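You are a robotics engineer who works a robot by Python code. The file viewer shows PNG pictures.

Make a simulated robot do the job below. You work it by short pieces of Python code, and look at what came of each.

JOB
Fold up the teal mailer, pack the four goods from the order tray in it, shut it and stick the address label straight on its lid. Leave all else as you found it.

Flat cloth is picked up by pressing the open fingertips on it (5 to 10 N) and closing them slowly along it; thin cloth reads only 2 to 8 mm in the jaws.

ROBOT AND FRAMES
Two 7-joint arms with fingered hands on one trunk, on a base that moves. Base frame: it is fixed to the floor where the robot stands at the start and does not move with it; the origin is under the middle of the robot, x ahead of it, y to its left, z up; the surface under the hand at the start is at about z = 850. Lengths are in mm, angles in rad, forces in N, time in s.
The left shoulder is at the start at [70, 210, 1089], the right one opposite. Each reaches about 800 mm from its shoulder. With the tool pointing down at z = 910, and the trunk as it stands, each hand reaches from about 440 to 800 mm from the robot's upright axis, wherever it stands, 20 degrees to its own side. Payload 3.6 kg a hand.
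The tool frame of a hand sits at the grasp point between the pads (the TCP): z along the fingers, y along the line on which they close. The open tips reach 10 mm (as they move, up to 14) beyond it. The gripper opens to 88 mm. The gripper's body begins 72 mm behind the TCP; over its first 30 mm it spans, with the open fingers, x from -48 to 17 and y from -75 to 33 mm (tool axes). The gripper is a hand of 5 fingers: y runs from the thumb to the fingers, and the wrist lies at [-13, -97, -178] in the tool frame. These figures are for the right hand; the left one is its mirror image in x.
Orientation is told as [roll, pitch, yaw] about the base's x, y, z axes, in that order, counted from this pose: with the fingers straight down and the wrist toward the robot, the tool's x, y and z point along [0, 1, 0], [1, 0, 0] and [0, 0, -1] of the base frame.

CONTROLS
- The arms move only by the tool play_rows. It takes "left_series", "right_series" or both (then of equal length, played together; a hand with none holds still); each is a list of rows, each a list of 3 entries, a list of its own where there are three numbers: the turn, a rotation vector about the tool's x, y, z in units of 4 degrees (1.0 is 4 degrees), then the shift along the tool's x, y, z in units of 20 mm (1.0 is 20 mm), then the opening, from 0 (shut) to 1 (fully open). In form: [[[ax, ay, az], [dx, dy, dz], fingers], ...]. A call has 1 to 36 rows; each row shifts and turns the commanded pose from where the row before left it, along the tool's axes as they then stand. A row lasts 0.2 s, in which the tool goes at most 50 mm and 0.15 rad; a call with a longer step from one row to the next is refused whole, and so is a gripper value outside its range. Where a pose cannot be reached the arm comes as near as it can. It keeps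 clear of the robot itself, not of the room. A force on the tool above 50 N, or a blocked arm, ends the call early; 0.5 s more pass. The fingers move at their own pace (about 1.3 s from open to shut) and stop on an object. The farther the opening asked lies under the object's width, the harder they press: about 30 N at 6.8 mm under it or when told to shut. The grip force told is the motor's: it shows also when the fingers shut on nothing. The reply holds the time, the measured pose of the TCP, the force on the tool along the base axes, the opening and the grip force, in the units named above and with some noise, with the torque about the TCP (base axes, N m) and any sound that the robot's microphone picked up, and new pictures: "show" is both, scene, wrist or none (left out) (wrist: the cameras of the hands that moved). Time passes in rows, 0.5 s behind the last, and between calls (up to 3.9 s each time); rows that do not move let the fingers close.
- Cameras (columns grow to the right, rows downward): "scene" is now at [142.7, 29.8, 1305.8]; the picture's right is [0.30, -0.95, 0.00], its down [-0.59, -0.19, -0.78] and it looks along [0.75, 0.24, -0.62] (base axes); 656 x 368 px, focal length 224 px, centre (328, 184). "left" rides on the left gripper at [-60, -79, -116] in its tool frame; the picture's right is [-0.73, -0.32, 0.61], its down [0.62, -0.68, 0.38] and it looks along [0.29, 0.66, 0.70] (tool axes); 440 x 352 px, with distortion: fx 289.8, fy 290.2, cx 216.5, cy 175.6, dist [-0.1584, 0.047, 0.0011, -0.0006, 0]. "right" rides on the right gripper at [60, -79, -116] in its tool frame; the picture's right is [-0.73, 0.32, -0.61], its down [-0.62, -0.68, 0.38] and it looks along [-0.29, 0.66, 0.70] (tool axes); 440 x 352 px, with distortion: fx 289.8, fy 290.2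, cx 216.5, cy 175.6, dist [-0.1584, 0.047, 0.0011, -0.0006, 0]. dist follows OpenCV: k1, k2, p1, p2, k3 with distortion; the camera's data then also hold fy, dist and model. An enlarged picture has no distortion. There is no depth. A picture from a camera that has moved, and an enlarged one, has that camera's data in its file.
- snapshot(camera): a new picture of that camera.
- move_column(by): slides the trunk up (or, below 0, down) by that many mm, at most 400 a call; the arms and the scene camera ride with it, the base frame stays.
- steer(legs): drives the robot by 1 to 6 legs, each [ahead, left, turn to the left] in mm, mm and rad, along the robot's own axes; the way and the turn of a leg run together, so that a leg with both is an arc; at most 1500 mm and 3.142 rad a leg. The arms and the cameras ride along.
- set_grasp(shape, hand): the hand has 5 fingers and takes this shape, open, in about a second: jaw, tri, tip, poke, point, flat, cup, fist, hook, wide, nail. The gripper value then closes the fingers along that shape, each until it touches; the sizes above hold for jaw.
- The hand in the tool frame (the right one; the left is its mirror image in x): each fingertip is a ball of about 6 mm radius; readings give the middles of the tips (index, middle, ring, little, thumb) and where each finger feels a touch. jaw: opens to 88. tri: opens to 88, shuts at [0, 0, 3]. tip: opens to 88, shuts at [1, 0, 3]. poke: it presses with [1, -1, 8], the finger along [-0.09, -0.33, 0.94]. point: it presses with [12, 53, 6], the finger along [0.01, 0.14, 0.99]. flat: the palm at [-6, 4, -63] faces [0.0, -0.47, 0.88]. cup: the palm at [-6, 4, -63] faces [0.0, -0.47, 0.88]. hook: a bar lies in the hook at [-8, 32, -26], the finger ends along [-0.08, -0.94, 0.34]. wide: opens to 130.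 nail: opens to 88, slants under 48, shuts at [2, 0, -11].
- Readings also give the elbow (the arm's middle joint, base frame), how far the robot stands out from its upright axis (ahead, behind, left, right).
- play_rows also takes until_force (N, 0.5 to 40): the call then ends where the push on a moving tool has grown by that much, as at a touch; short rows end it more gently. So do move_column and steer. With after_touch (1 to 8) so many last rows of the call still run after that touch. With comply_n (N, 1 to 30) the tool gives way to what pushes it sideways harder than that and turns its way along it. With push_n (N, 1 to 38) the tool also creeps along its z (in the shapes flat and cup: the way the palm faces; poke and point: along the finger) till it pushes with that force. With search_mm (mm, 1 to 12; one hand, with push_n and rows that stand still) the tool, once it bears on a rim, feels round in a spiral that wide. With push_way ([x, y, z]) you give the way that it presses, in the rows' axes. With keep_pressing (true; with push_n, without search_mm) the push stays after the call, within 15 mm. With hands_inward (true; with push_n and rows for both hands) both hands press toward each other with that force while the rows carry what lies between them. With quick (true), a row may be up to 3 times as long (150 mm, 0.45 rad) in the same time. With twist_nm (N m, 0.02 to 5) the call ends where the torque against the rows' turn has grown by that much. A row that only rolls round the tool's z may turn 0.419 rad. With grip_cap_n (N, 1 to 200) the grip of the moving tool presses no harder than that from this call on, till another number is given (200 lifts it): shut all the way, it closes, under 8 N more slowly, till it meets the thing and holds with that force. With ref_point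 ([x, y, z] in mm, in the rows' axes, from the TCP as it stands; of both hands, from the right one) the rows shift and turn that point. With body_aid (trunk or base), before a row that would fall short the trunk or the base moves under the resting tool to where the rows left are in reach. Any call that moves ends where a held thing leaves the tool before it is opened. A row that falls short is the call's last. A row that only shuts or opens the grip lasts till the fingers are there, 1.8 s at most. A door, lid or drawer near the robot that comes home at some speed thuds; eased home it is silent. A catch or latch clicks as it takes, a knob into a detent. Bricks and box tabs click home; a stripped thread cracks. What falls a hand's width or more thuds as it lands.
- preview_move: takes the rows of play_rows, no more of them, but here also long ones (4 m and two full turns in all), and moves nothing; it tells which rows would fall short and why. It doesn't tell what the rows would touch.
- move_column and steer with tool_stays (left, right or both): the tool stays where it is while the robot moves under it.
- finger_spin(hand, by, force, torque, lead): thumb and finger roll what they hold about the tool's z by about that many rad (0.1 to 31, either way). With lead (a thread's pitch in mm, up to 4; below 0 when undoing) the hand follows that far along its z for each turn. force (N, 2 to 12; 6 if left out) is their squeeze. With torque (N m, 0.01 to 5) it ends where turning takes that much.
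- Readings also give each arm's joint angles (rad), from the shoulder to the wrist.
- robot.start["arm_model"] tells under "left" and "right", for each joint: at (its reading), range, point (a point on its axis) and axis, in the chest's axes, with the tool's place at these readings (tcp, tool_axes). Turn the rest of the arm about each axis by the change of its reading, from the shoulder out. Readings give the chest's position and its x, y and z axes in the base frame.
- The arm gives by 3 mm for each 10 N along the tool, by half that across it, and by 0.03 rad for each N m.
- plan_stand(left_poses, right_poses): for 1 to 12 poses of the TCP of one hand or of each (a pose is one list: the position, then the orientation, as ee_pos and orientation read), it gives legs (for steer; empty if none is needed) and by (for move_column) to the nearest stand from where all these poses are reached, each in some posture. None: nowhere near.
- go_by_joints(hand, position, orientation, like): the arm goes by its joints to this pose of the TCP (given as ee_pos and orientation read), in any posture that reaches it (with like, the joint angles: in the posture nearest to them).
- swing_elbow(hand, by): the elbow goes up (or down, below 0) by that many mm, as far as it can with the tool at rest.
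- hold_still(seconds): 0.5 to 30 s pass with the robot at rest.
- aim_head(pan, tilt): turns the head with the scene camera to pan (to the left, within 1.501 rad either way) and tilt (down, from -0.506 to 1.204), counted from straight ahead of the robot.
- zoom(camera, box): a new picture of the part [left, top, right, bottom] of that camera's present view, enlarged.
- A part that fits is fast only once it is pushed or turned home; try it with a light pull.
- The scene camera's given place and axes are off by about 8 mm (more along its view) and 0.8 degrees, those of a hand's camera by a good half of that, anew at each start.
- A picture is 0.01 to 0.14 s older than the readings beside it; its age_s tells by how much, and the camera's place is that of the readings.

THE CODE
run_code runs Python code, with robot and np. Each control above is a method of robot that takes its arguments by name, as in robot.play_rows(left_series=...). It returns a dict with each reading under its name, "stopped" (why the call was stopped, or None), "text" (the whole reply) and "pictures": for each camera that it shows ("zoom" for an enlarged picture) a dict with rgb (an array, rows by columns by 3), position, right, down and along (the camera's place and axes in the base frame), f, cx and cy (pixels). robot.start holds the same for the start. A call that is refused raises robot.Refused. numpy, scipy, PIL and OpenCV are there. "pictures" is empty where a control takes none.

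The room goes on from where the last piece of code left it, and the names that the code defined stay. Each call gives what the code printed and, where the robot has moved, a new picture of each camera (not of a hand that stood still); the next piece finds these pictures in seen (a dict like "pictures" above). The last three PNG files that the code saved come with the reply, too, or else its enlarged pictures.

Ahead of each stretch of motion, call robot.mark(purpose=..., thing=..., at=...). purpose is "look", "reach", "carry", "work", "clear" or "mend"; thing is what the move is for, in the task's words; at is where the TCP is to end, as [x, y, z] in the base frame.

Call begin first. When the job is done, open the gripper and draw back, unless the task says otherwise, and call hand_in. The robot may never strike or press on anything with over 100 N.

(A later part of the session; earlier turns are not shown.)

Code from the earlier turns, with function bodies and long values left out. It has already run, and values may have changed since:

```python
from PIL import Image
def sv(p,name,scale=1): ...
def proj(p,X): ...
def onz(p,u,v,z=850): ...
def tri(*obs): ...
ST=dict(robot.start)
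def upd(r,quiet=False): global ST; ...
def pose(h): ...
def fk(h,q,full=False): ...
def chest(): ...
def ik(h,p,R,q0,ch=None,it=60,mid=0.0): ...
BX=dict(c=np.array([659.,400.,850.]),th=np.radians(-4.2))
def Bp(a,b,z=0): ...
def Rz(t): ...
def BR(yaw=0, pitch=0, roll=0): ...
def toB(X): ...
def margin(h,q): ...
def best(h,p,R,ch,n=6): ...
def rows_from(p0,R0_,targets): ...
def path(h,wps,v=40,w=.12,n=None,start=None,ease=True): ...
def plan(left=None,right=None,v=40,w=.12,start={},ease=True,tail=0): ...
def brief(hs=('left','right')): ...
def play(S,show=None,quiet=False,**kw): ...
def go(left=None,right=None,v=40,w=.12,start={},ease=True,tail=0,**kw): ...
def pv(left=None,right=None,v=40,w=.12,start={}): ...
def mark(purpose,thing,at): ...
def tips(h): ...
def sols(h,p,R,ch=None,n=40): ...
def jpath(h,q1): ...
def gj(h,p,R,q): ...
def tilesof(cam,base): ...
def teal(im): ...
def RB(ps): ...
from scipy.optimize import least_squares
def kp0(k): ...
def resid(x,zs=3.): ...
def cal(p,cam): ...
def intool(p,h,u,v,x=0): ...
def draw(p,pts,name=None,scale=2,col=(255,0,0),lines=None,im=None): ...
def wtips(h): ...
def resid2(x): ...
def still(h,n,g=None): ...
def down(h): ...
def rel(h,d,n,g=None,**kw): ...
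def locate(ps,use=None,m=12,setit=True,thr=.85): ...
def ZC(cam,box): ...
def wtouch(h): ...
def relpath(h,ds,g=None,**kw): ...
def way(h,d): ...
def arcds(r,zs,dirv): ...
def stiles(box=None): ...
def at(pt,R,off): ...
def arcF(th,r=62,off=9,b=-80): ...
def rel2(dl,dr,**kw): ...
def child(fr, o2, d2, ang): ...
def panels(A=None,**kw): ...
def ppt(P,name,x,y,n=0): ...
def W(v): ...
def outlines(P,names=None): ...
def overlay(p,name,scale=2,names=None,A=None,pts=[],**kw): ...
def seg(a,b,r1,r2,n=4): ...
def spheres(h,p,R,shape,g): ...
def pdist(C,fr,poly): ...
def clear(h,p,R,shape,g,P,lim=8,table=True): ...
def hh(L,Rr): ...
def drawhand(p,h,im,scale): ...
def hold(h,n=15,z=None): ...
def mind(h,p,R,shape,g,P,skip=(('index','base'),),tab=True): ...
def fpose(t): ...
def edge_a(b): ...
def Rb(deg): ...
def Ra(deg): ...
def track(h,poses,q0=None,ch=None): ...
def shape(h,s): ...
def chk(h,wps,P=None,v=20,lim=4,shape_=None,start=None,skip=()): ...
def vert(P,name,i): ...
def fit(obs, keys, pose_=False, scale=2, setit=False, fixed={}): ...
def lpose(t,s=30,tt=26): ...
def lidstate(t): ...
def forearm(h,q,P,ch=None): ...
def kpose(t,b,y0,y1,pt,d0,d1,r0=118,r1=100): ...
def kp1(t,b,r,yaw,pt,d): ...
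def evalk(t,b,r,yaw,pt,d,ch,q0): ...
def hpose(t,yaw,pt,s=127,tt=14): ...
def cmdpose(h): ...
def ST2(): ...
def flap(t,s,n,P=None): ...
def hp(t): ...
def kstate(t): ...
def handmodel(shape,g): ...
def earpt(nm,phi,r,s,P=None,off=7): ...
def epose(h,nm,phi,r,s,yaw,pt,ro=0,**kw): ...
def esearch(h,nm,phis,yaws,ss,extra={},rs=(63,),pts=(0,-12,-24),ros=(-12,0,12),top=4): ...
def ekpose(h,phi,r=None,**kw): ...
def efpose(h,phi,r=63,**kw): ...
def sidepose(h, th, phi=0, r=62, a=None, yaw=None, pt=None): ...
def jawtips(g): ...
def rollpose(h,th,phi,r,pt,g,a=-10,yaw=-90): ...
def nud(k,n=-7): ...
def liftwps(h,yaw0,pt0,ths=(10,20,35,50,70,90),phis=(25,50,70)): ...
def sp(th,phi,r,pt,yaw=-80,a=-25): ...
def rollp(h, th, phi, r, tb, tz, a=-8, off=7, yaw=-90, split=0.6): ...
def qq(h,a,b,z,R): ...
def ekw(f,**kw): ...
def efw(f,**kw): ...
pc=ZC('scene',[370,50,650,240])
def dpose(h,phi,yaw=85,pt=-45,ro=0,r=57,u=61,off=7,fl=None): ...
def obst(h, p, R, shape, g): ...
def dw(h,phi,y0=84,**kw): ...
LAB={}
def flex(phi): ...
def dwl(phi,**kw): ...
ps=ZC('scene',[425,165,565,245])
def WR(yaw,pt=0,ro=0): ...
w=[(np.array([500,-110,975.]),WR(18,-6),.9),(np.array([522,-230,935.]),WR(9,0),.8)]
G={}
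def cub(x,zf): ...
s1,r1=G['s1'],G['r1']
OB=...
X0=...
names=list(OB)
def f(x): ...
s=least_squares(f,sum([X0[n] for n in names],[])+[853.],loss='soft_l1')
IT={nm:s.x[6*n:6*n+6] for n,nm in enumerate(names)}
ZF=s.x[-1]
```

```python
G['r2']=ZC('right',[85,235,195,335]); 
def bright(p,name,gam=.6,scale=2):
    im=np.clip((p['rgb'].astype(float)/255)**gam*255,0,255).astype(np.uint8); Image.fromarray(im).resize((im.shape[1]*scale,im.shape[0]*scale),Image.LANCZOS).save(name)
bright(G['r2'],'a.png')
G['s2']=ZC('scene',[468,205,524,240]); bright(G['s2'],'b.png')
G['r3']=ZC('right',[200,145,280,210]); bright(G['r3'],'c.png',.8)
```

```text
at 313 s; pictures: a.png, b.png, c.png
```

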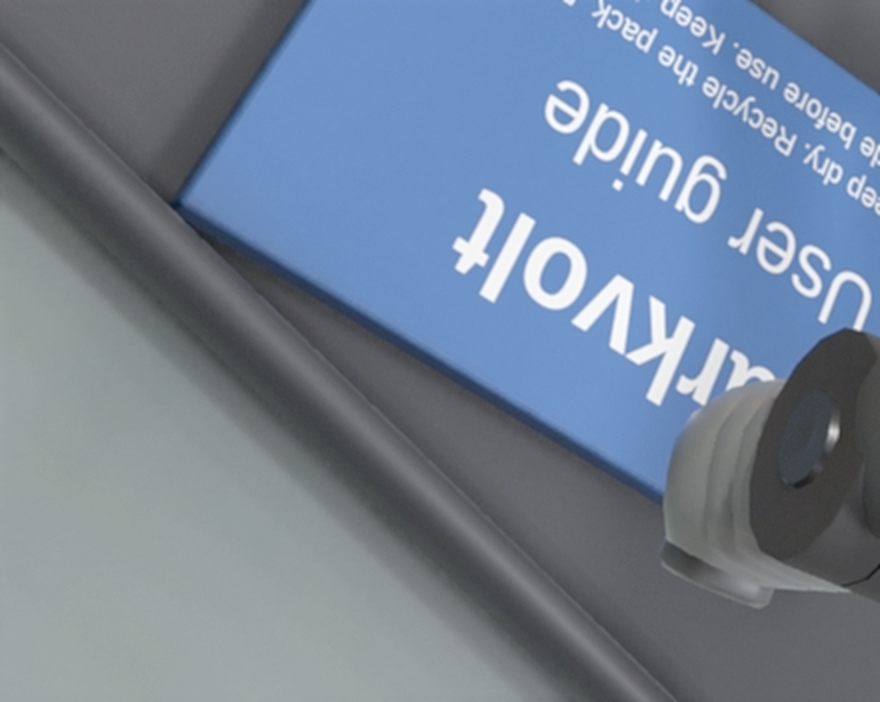

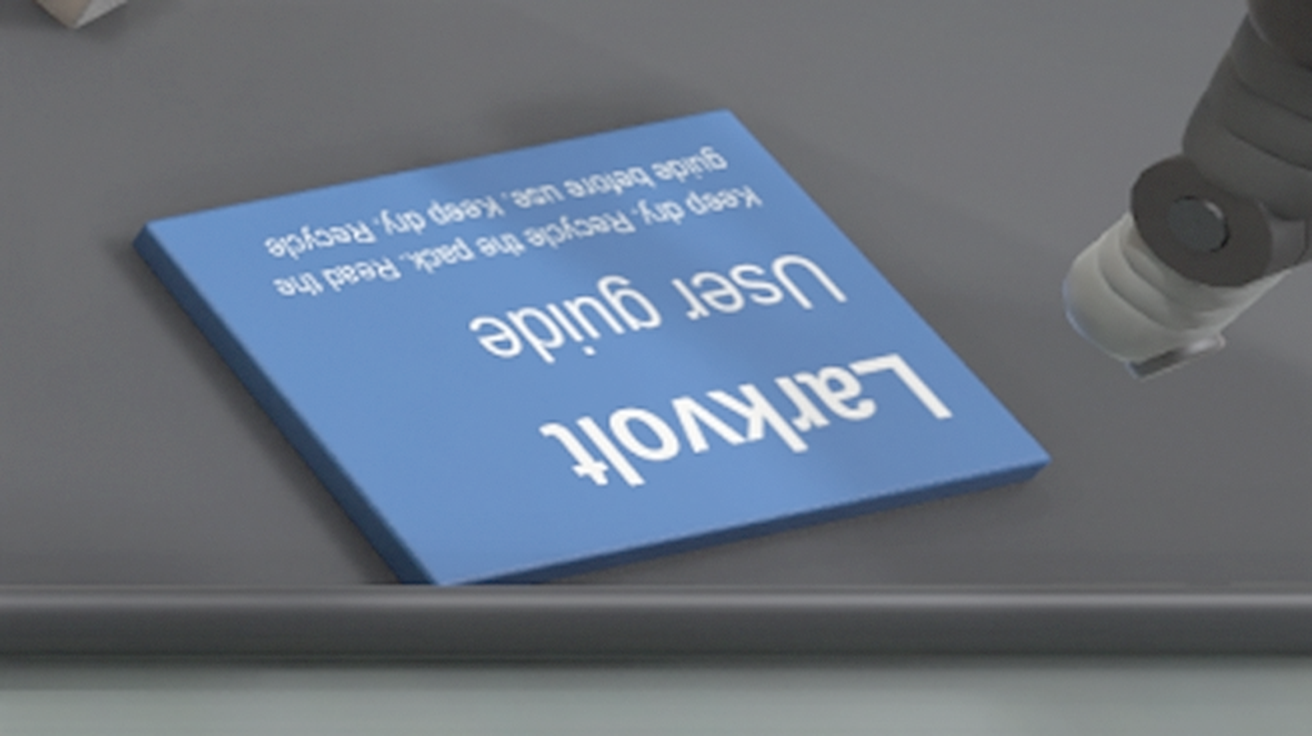

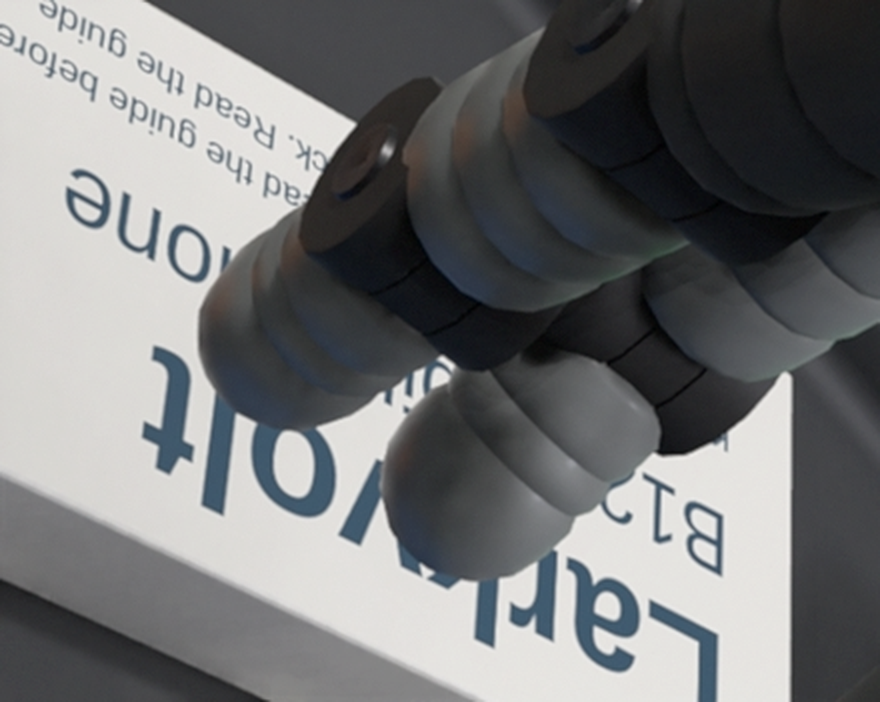

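```python
s2,r2=G['s2'],G['r2']
OB['guide']=[(s2,148,224,(1,1,1)),(s2,132,243,(1,1,0)),(s2,728,110,(1,-1,1)),(s2,1051,461,(-1,-1,1)),(s2,1032,479,(-1,-1,0)),(r2,181,202,(-1,1,1)),(r1,276,403,(1,1,1)),(r1,438,520,(1,-1,1))]
OB['chg']=OB['chg'][:5]+OB['chg'][5:7]
s=least_squares(f,s.x,loss='soft_l1'); IT={nm:s.x[6*n:6*n+6] for n,nm in enumerate(names)}; ZF=s.x[-1]
for k,v in IT.items(): print(k,v.round(1))
print(ZF)
T=onz(s2,1051/2,461/2,857); 
for H in(3,4,5): print(H,proj(s2,T-[0,0,H])*2)
for z in(856,858,860,862,864):
    A=[onz(r2,u/2,v/2,z) for u,v in[(0,42),(675,700)]]; B=[onz(s2,u/2,v/2,z) for u,v in[(0,587),(1310,586)]]
    xa=lambda A,y: A[0][0]+(A[1][0]-A[0][0])*(y-A[0][1])/(A[1][1]-A[0][1])
    print(z,[round(xa(A,y),1) for y in(-200,-260)],[round(xa(B,y),1) for y in(-200,-260)])
print({k:v.round(1) for k,v in cub(IT['guide'],ZF).items() if k[2]==1})
```

```text
guide [ 525.9 -237.4    9.7   54.6   84.3    3.7]
batt [ 588.  -139.4    4.5   51.9   45.9    7.2]
phone [ 626.5 -239.    24.4   52.2  109.7   13. ]
chg [ 635.8 -336.5   -4.6   74.4   47.4   17.1]
853.4235560748782
3 [1036.23  475.09]
4 [1031.44  479.59]
5 [1026.67  484.09]
856 [np.float64(490.5), np.float64(487.8)] [np.float64(493.3), np.float64(490.5)]
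858 [np.float64(489.9), np.float64(487.2)] [np.float64(492.0), np.float64(489.3)]
860 [np.float64(489.3), np.float64(486.6)] [np.float64(490.8), np.float64(488.1)]
862 [np.float64(488.7), np.float64(486.0)] [np.float64(489.6), np.float64(486.8)]
864 [np.float64(488.2), np.float64(485.5)] [np.float64(488.3), np.float64(485.6)]
{(-1, -1, 1): array([ 506.1, -283.5,  857.1]), (-1, 1, 1): array([ 491.9, -200.5,  857.1]), (1, -1, 1): array([ 560. , -274.3,  857.1]), (1, 1, 1): array([ 545.7, -191.2,  857.1])}
at 313 s; pictures: none, as the robot has not moved
```

```python
x=IT['guide']; Rg=WR(x[2]); pg=np.array([x[0],x[1],0])+Rz(np.radians(x[2]))@[2.2,-28,0]; pg[2]=863
r=go(right=[(pg+[0,0,30],Rg,.73),(pg+[0,0,11],Rg,.73)],v=24,tail=1)
print(ST['right_fingertips'],[t.round(1) for t in wtips('right')],pg)
p_=ZC('right',[120,255,230,345]); C=cub(IT['guide'],ZF); tp=wtips('right')[4]
draw(p_,[C[(-1,-1,1)],C[(-1,1,1)],tp,np.r_[tp[:2],ZF]],'a.png',2)
p2=ZC('scene',[468,200,544,245]); draw(p2,[C[(-1,-1,1)],tp,np.r_[tp[:2],ZF]],'b.png',2)
```

```text
t 314.4 stopped: None {"right joints allow a turn about the tool's z of": [1.92, -1.396]}
r B [  30.9 -481.5   25.2] rpy [-0.4 -0.1 17.8] F [-0.1 -0.8 -0.3] w 64.0 g 0.0 mar [1.16 1.09 0.42 0.83 1.32 0.83 2.99] {}
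[[7.2, 37.3, 3.3], [-6.7, 37.4, 3.4], [-21.4, -5.7, -45.5], [-30.6, -6.5, -52.5], [-0.2, -39.3, 3.0]] [array([ 567.2, -252.6,  871.9]), array([ 569.6, -266.3,  871.9]), array([ 529.4, -287.5,  920.8]), array([ 530.1, -296.7,  927.9]), array([ 492.9, -272.4,  872.2])] [ 532.82 -264.61  863.  ]
at 314 s; pictures: scene, right, a.png, b.png
```

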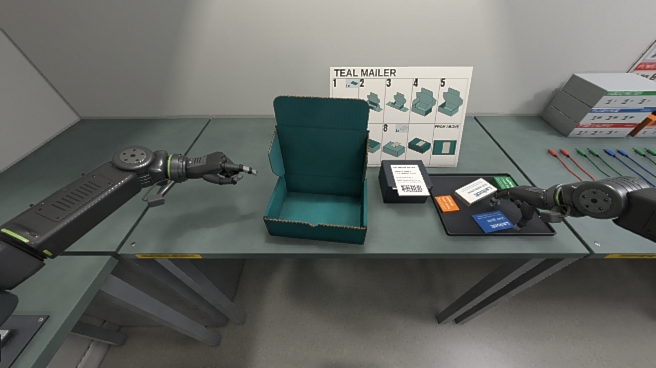

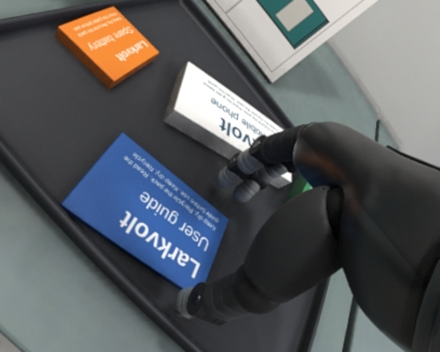

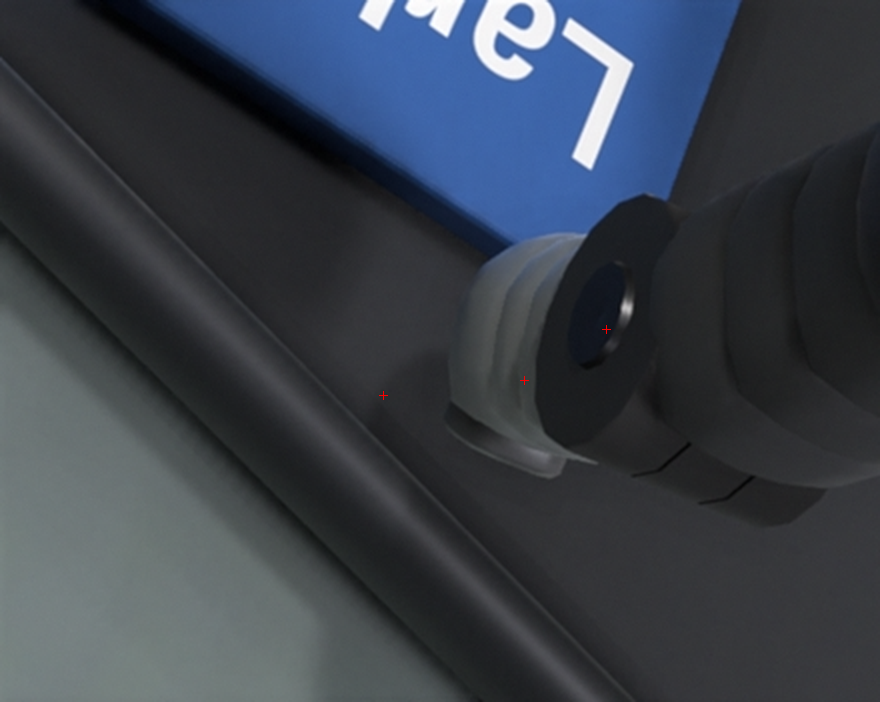

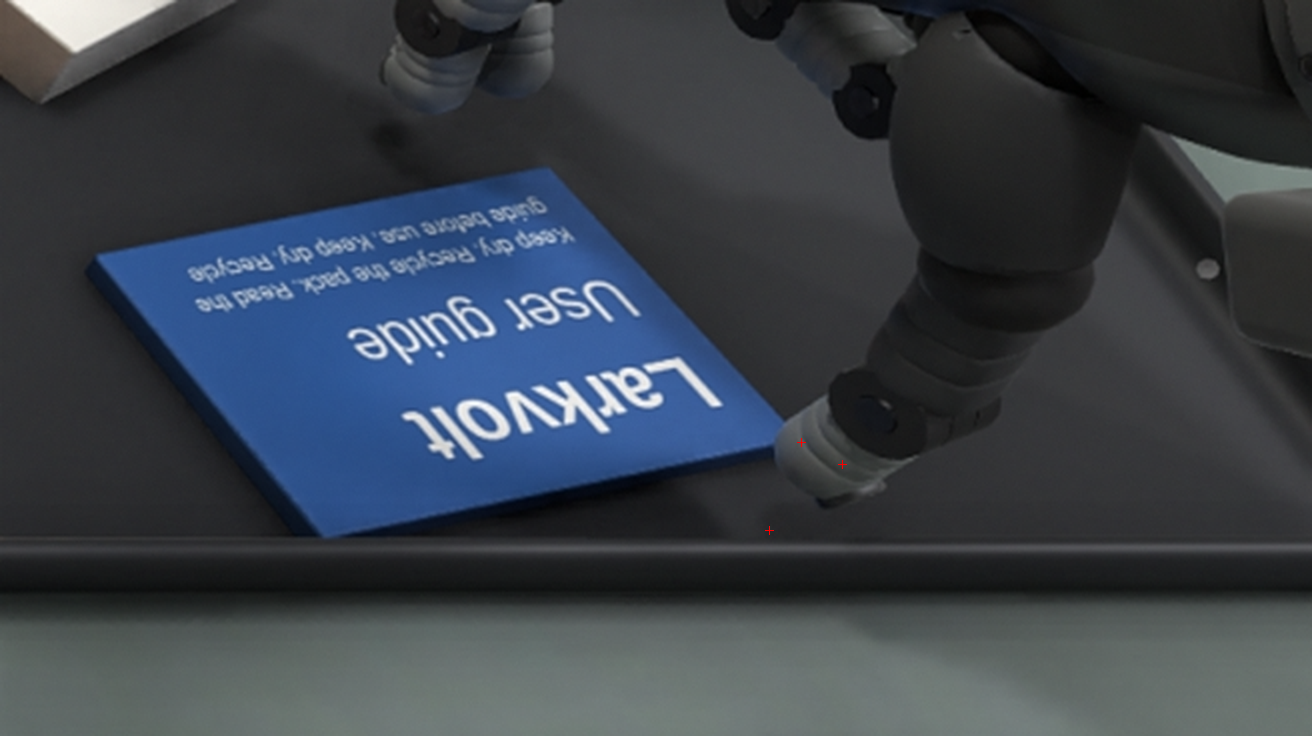

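```python
p,R=pose('right')
r=go(right=[(p+[2.3,1.5,-5],Rg),(p+[2.3,1.5,-17],Rg)],v=4,ease=False,until_force=2)
print([t.round(1) for t in wtips('right')],[None if t is None else Bp(*t).round(1) for t in wtouch('right')])
r=play(still('right',3,g=.45),push_n=2,grip_cap_n=9)
print([t.round(1) for t in wtips('right')],[None if t is None else Bp(*t).round(1) for t in wtouch('right')])
```

```text
t 316.0 stopped: stopped in row 5 (right hand): the force on the tool changed by as much as was asked; the commanded pose now lies on the row's line, as far along as the tool got {'right_touch': [None, [-11.0, 39.7, 9.4], None, None, None], "right joints allow a turn about the tool's z of": [0.0, 0.0], 'stopped in row 5 (right hand)': "the force on the tool changed by as much as was asked; the commanded pose now lies on the row's line, as far along as the tool got"}
r B [  33.  -479.3   14. ] rpy [ 0.2 -0.2 18.4] F [-0.7  0.3  0.5] w 63.8 g 0.2 mar [1.2  1.11 0.42 0.86 1.29 0.87 2.98] {'right_touch': [None, [-11.0, 39.7, 9.4], None, None, None]}
[array([ 569.5, -250.4,  860.9]), array([ 572. , -264.1,  860.7]), array([ 532. , -286.2,  909.4]), array([ 532.7, -295.5,  916.4]), array([ 495.2, -270.9,  862.5])] [None, array([ 575. , -267.9,  854.7]), None, None, None]
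t 317.6 stopped: None {'left_mean force': [0.05, 0.2, 0.31], 'right_mean force': [0.34, 0.53, 3.0], 'right_touch': [[7.5, 26.4, 6.5], [-6.3, 27.7, 5.8], None, None, [0.8, -27.4, 5.0]], "right joints allow a turn about the tool's z of": [0.0, 0.0]}
r B [  33.9 -478.4   13.6] rpy [ 0.2 -0.1 18.4] F [-0.3 -0.3  2.1] w 50.6 g 5.0 mar [1.2  1.11 0.42 0.86 1.28 0.87 2.98] {'right_touch': [[7.5, 26.4, 6.5], [-6.3, 27.7, 5.8], None, None, [0.8, -27.4, 5.0]]}
[array([ 564.5, -250.7,  860.8]), array([ 566.7, -264.4,  860.3]), array([ 533.7, -285.4,  914. ]), array([ 534.3, -294.8,  919.7]), array([ 504.1, -268.7,  859.8])] [array([ 559.7, -251.2,  857.2]), array([ 563.4, -264.6,  857.8]), None, None, array([ 507.9, -267.2,  858.5])]
at 318 s; pictures: scene, right
```

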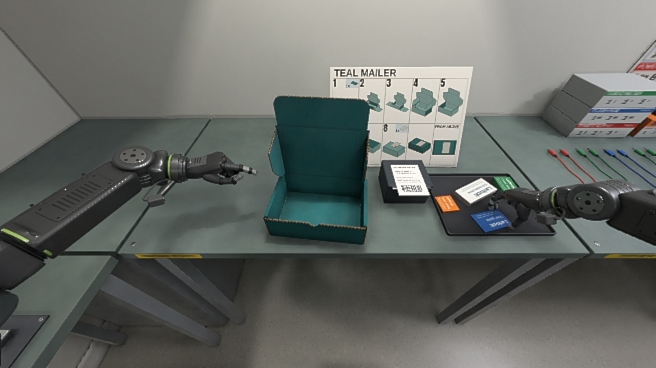

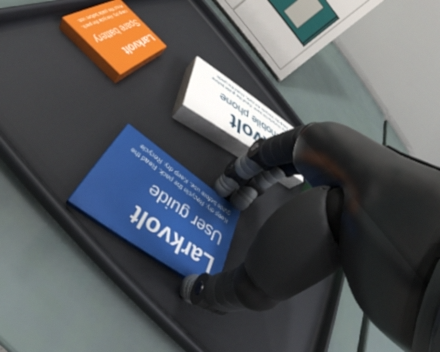

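```python
mark('carry','user guide',Bp(-28,27,14))
r=relpath('right',[[0,0,3],[0,0,5],[0,0,7],[0,0,7]])
print([None if t is None else Bp(*t).round(1) for t in wtouch('right')])
p2=ZC('scene',[462,195,548,245]); sv(p2,'b.png',2)
```

```text
t 318.8 stopped: stopped in row 4 (right hand): the held thing left the tool; the commanded pose is now the measured one {"right joints allow a turn about the tool's z of": [0.0, -1.396], 'stopped in row 4 (right hand)': 'the held thing left the tool; the commanded pose is now the measured one'}
r B [  34.3 -480.2   22.9] rpy [ 0.2 -0.1 18.4] F [-1.1  0.7 -0.2] w 37.9 g 0.0 mar [1.19 1.1  0.44 0.84 1.29 0.84 2.98] {}
[]
at 319 s; pictures: scene, right, b.png
```

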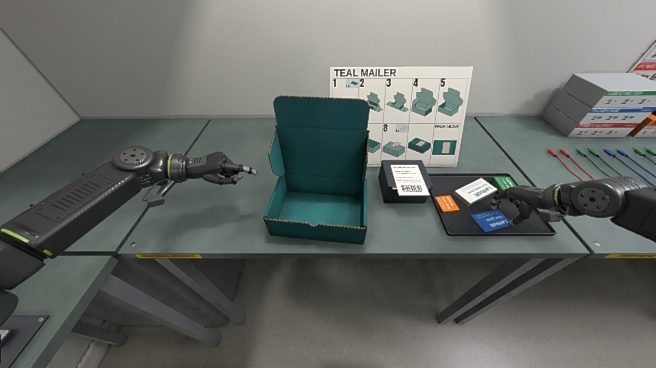

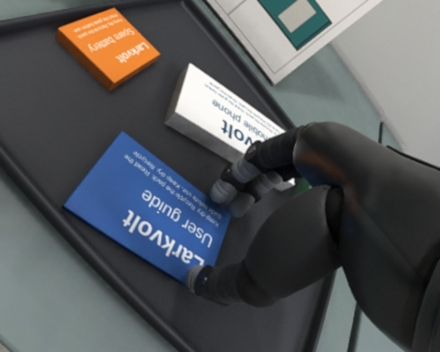

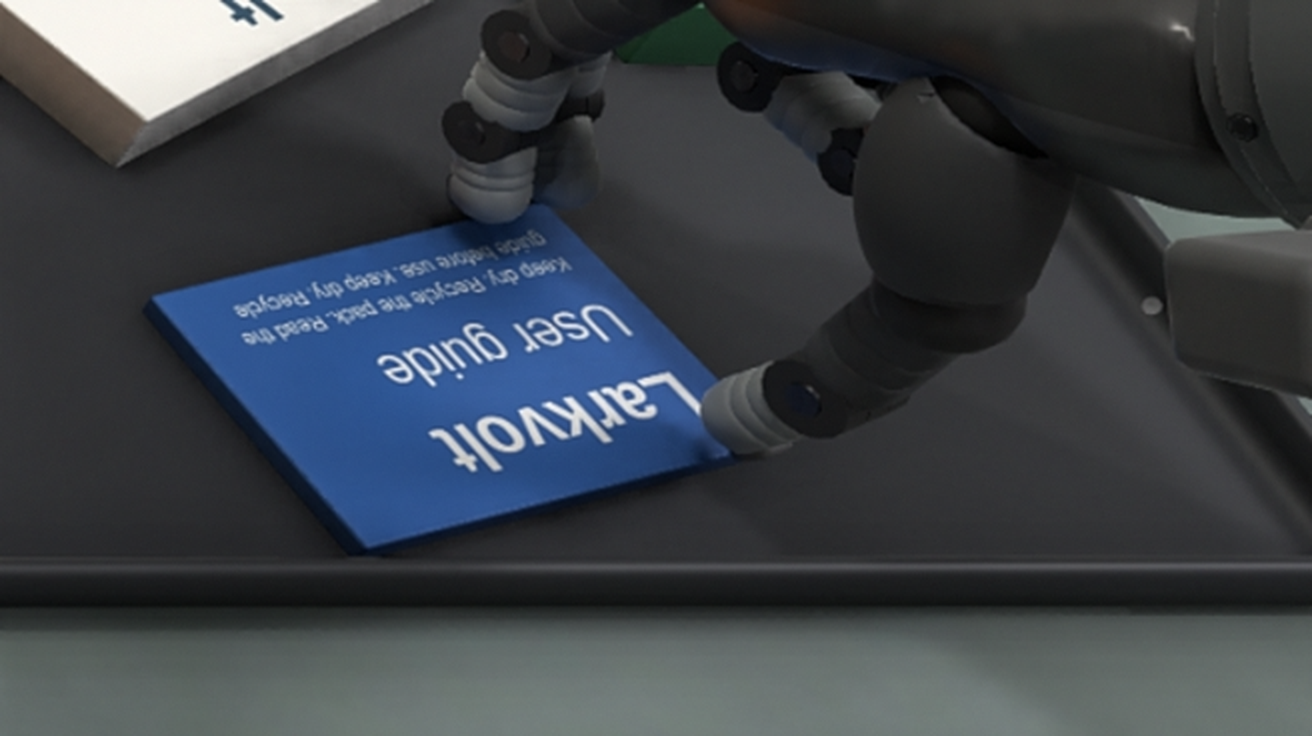

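```python
mark('mend','user guide',pose('right')[0]+[0,0,14])
p,R=pose('right')
r=go(right=[(p+[3,1,15],Rg,.45)],v=16,quiet=True)
shape('right','nail')
r=play(still('right',3,g=.68),grip_cap_n=200); print(ST['right_fingertips'],ST['right_grip_width'])
G['n1']=ZC('right',[160,235,250,335]); bright(G['n1'],'a.png',.7)
G['n2']=ZC('right',[205,150,285,215]); bright(G['n2'],'c.png',.7)
G['n3']=ZC('scene',[470,185,555,240]); bright(G['n3'],'b.png',.7)
```

```text
right nail None [[0.9, 48.1, 2.2], [-7.1, -3.6, -36.4], [-21.5, -6.0, -46.8], [-30.2, -6.7, -51.9], [0.4, -49.2, 1.9]] 78.9
t 322.0 stopped: None {'left_mean force': [-0.14, 0.1, -0.09], 'right_mean force': [-0.03, 0.02, 0.01], "right joints allow a turn about the tool's z of": [1.92, -1.222]}
r B [  36.1 -477.9   38. ] rpy [ 0.2 -0.1 18.4] F [ 0.7 -0.3 -0.8] w 60.0 g 0.0 mar [1.17 1.09 0.47 0.83 1.29 0.79 2.99] {}
[[-0.2, 35.7, -4.1], [-7.5, -2.9, -39.0], [-21.5, -6.0, -46.8], [-31.1, -7.1, -52.3], [0.4, -37.0, -4.2]] 60.0
at 322 s; pictures: scene, right, a.png, c.png, b.png
```

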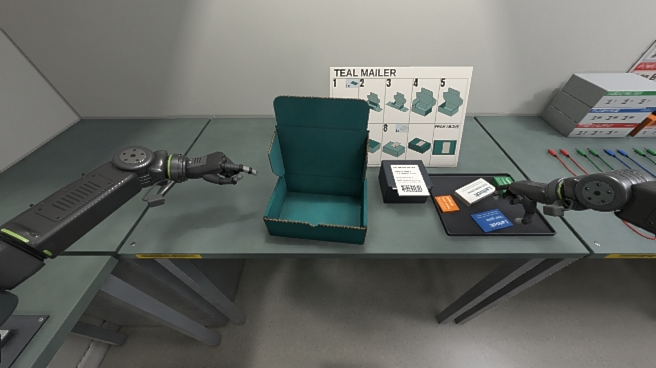

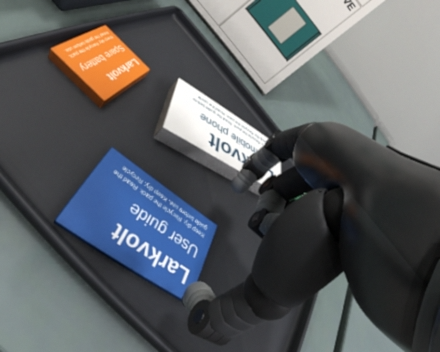

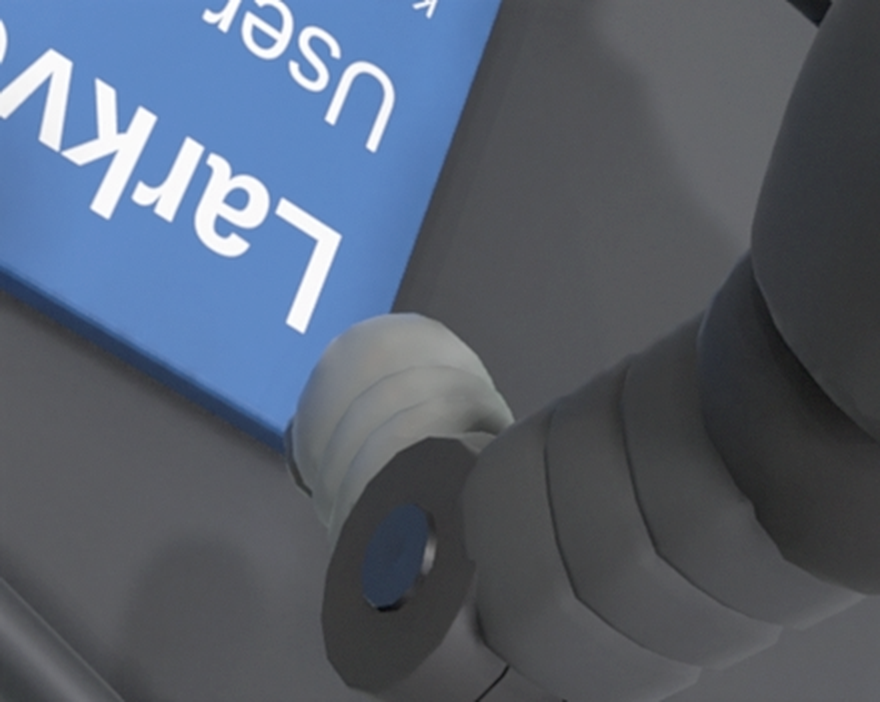

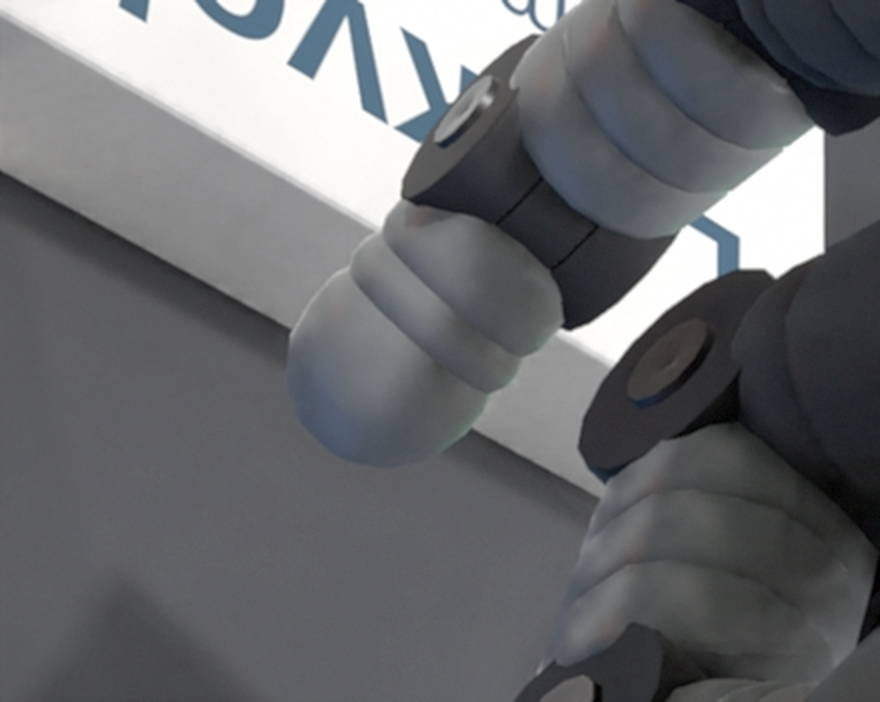

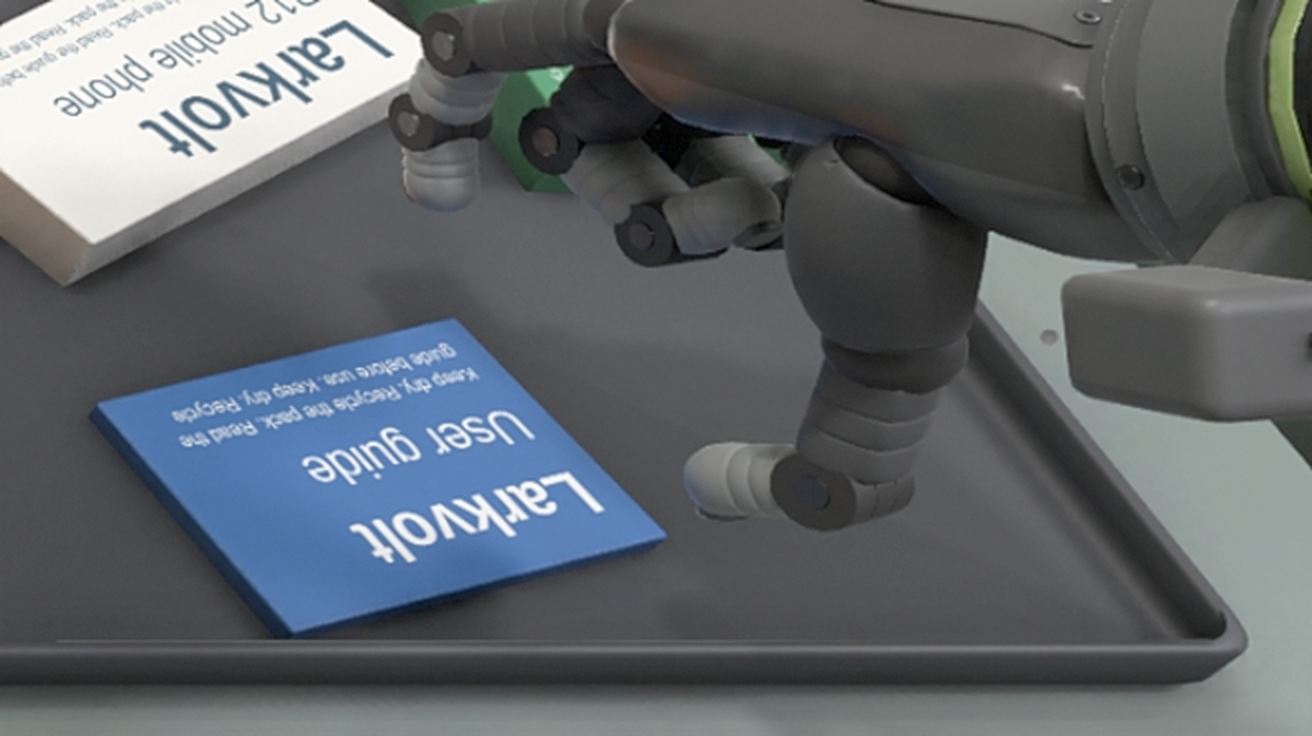

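```python
def refit(nm,obs):
    x0=IT[nm].copy()
    def f(y):
        C=cub(np.r_[y,x0[3:]],ZF); r=[]
        for p,u,v,k in obs: X=C[k]; r+=list((proj(p,X)-np.array([u,v])/2)*((X-p['position'])@p['along'])/p['f'])
        return np.array(r)
    s=least_squares(f,x0[:3],loss='soft_l1'); IT[nm]=np.r_[s.x,x0[3:]]; print(nm,IT[nm].round(1),np.linalg.norm(f(s.x).reshape(-1,2),axis=1).round(1))
IT['guide'][5]=4.0
n3=G['n3']; rr=cal(robot.snapshot(camera='right')['pictures']['right'],'right')
refit('guide',[(n3,97,403,(1,1,1)),(n3,457,319,(1,-1,1)),(n3,667,536,(-1,-1,1)),(n3,291,635,(-1,1,1)),(rr,226,296,(1,1,1)),(rr,436,447,(1,-1,1)),(rr,112,441,(-1,1,1))])
x=IT['guide']
for off in(0,-10,-20,-28):
    e=np.array([x[0],x[1],0])+Rz(np.radians(x[2]))@[-x[3]/2,off,0]; print(off,e.round(1),'gap',round(e[0]-(488.5+(e[1]+200)*.047),1))
```

```text
guide [ 530.2 -236.1   11.7   54.6   84.3    4. ] [0.5 0.7 0.1 1.  0.3 2.3 0.4]
0 [ 503.4 -241.6    0. ] gap 16.9
-10 [ 505.4 -251.4    0. ] gap 19.3
-20 [ 507.4 -261.2    0. ] gap 21.8
-28 [ 509.1 -269.     0. ] gap 23.8
at 322 s; pictures: none, as the robot has not moved
```

```python
Rg=WR(x[2]); pg=np.array([x[0],x[1],0])+Rz(np.radians(x[2]))@[1.6,-18,0]; pg[2]=857
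mark('mend','user guide',pg)
r=go(right=[(pg+[0,0,18],Rg),(pg+[0,0,8],Rg)],v=12,quiet=True)
r=go(right=[(pg+[0,0,-6],Rg)],v=3,ease=False,until_force=3)
wt=lambda h='right':[None if t is None else Bp(*t).round(1) for t in wtouch(h)]
print([t.round(1) for t in wtips('right')][::4],wt(),pose('right')[0],pg)
p_=ZC('right',[140,230,250,335]); bright(p_,'a.png',.7)
p2=ZC('scene',[470,195,545,240]); bright(p2,'b.png',.7)
```

```text
t 324.8 stopped: stopped in row 6 (right hand): the force on the tool changed by as much as was asked; the commanded pose now lies on the row's line, as far along as the tool got {'right_touch': [None, None, None, None, [-2.8, -37.2, 3.1]], "right joints allow a turn about the tool's z of": [0.0, 0.0], 'stopped in row 6 (right hand)': "the force on the tool changed by as much as was asked; the commanded pose now lies on the row's line, as far along as the tool got"}
r B [  32.  -467.6    7.7] rpy [-0.1  0.2 19.9] F [ 0.  -0.2  0.3] w 59.7 g 0.0 mar [1.24 1.12 0.45 0.83 1.32 0.88 2.99] {'right_touch': [None, None, None, None, [-2.8, -37.2, 3.1]]}
[array([ 569.7, -245.3,  861.7]), array([ 498.4, -259.2,  862. ])] [None, None, None, None, array([ 498.8, -262.3,  854.8])] [ 534.7 -252.2  857.7] [ 535.36 -253.39  857.  ]
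at 325 s; pictures: scene, right, a.png, b.png
```

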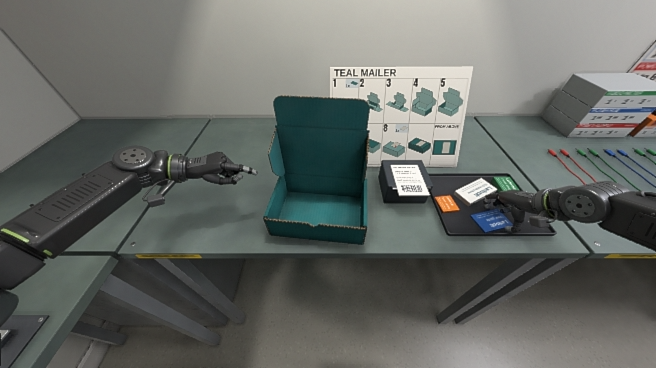

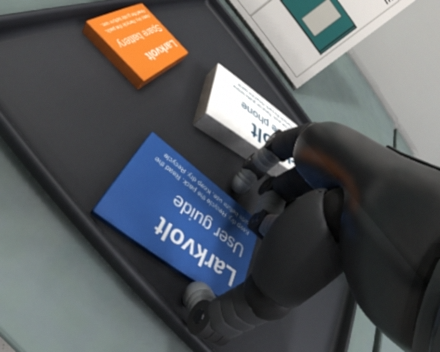

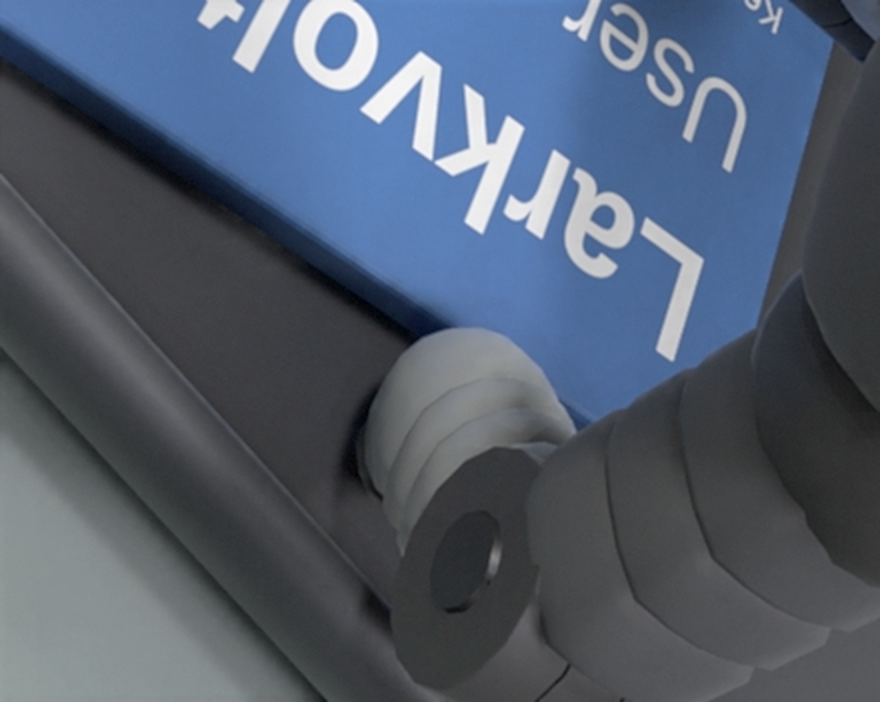

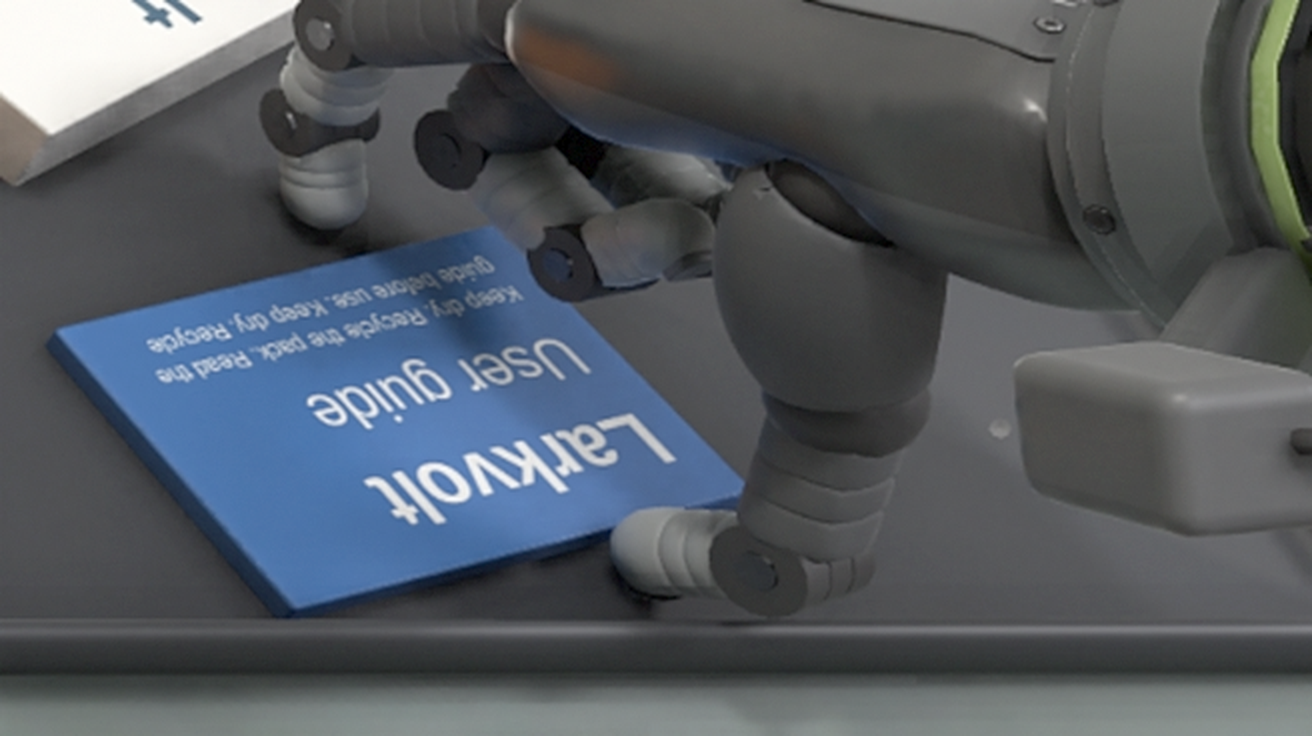

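```python
r=relpath('right',[[0,0,-2.2],[0,0,-2],[0,0,-1],[0,0,0]],g=[.68,.4,.4,.4],grip_cap_n=8)
print(ST['right_fingertips'][::4],[t.round(1) for t in wtips('right')][::4],wt(),pose('right')[0])
p_=ZC('right',[140,230,250,335]); bright(p_,'a.png',.7)
p2=ZC('scene',[470,195,545,240]); bright(p2,'b.png',.7)
```

```text
t 326.2 stopped: None {'right_touch': [[-2.5, 27.4, -4.0], None, None, None, [-1.7, -27.6, -4.1]], "right joints allow a turn about the tool's z of": [0.0, 0.0]}
r B [  32.3 -468.     5.2] rpy [-0.1  0.1 19.9] F [-0.8 -0.9  4. ] w 50.2 g 5.0 mar [1.26 1.13 0.45 0.84 1.32 0.9  2.99] {'right_touch': [[-2.5, 27.4, -4.0], None, None, None, [-1.7, -27.6, -4.1]]}
[[-0.6, 29.2, -8.9], [-0.2, -31.2, -9.7]] [array([ 563.6, -247.4,  864. ]), array([ 504.4, -259.1,  865. ])] [array([ 562.2, -249.6,  859.2]), None, None, None, array([ 508.2, -259.9,  859.4])] [ 534.9 -252.7  855.2]
at 326 s; pictures: scene, right, a.png, b.png
```

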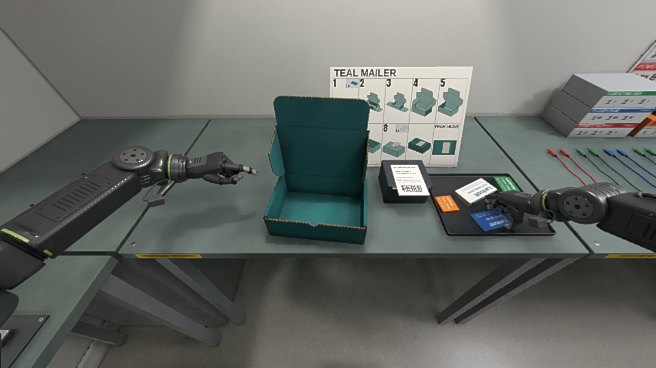

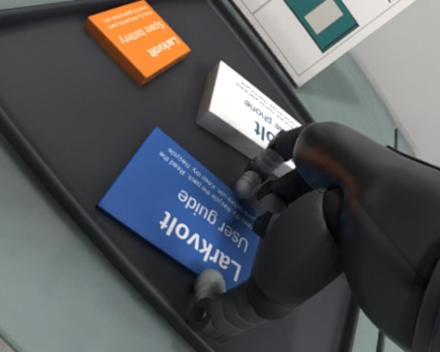

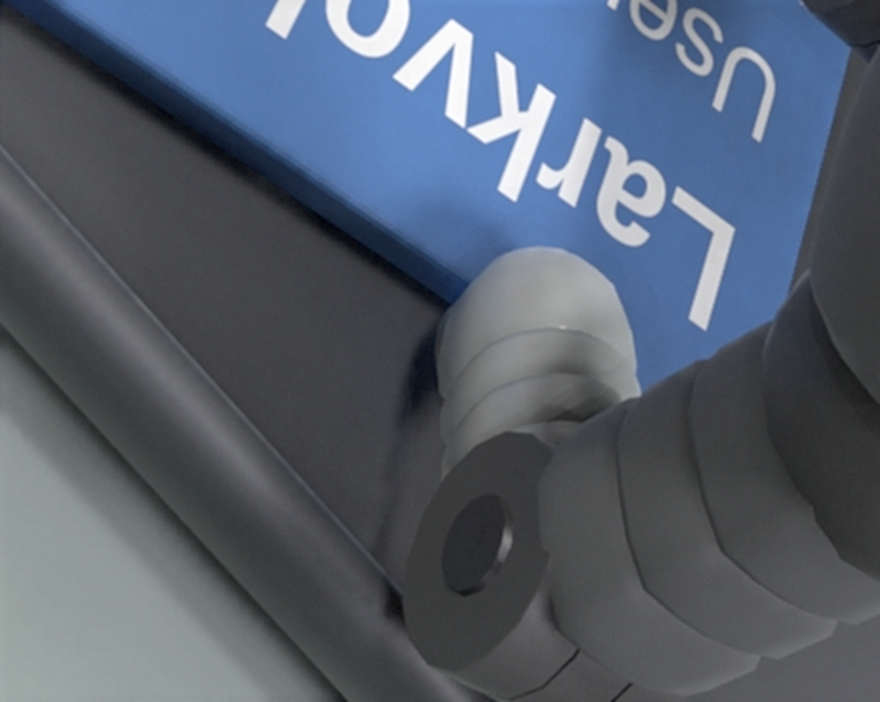

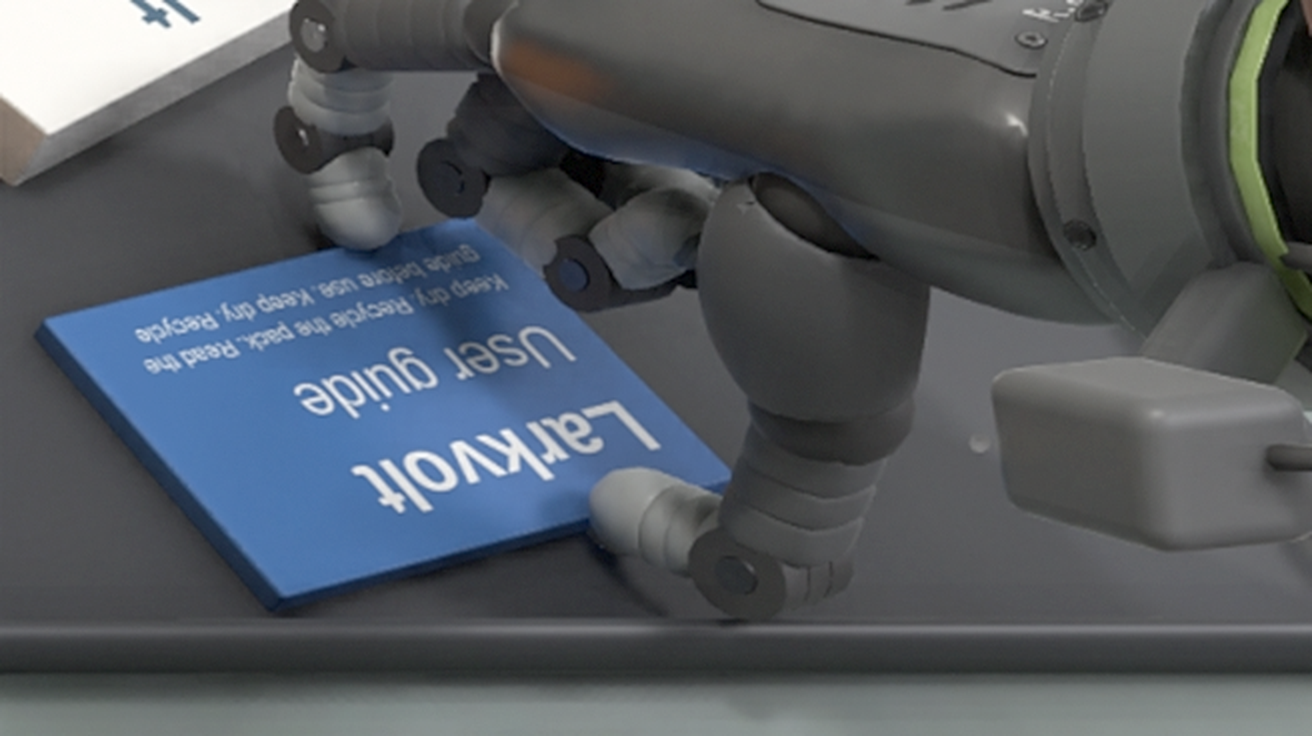

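```python
mark('carry','user guide',Bp(-28,37,10))
r=relpath('right',[[0,0,3],[0,0,4],[0,0,5],[0,0,6]])
print(ST['right_fingertips'][::4],wt(),pose('right')[0])
p2=ZC('scene',[470,195,545,240]); bright(p2,'b.png',.7)
```

```text
t 327.5 stopped: None {'right_touch': [[-4.2, 27.2, -5.4], None, None, None, [-2.6, -28.3, -2.9]], "right joints allow a turn about the tool's z of": [0.0, 0.0]}
r B [  33.1 -468.2   19.4] rpy [-0.1  0.1 19.9] F [-0.3 -0.6 -0.1] w 49.4 g 8.1 mar [1.23 1.11 0.48 0.82 1.32 0.84 3.  ] {'right_touch': [[-4.2, 27.2, -5.4], None, None, None, [-2.6, -28.3, -2.9]]}
[[0.2, 29.6, -9.4], [0.9, -30.9, -9.9]] [array([ 563.2, -251.7,  874.8]), None, None, None, array([ 508.5, -261.2,  872.4])] [ 535.7 -253.   869.4]
at 327 s; pictures: scene, right, b.png
```

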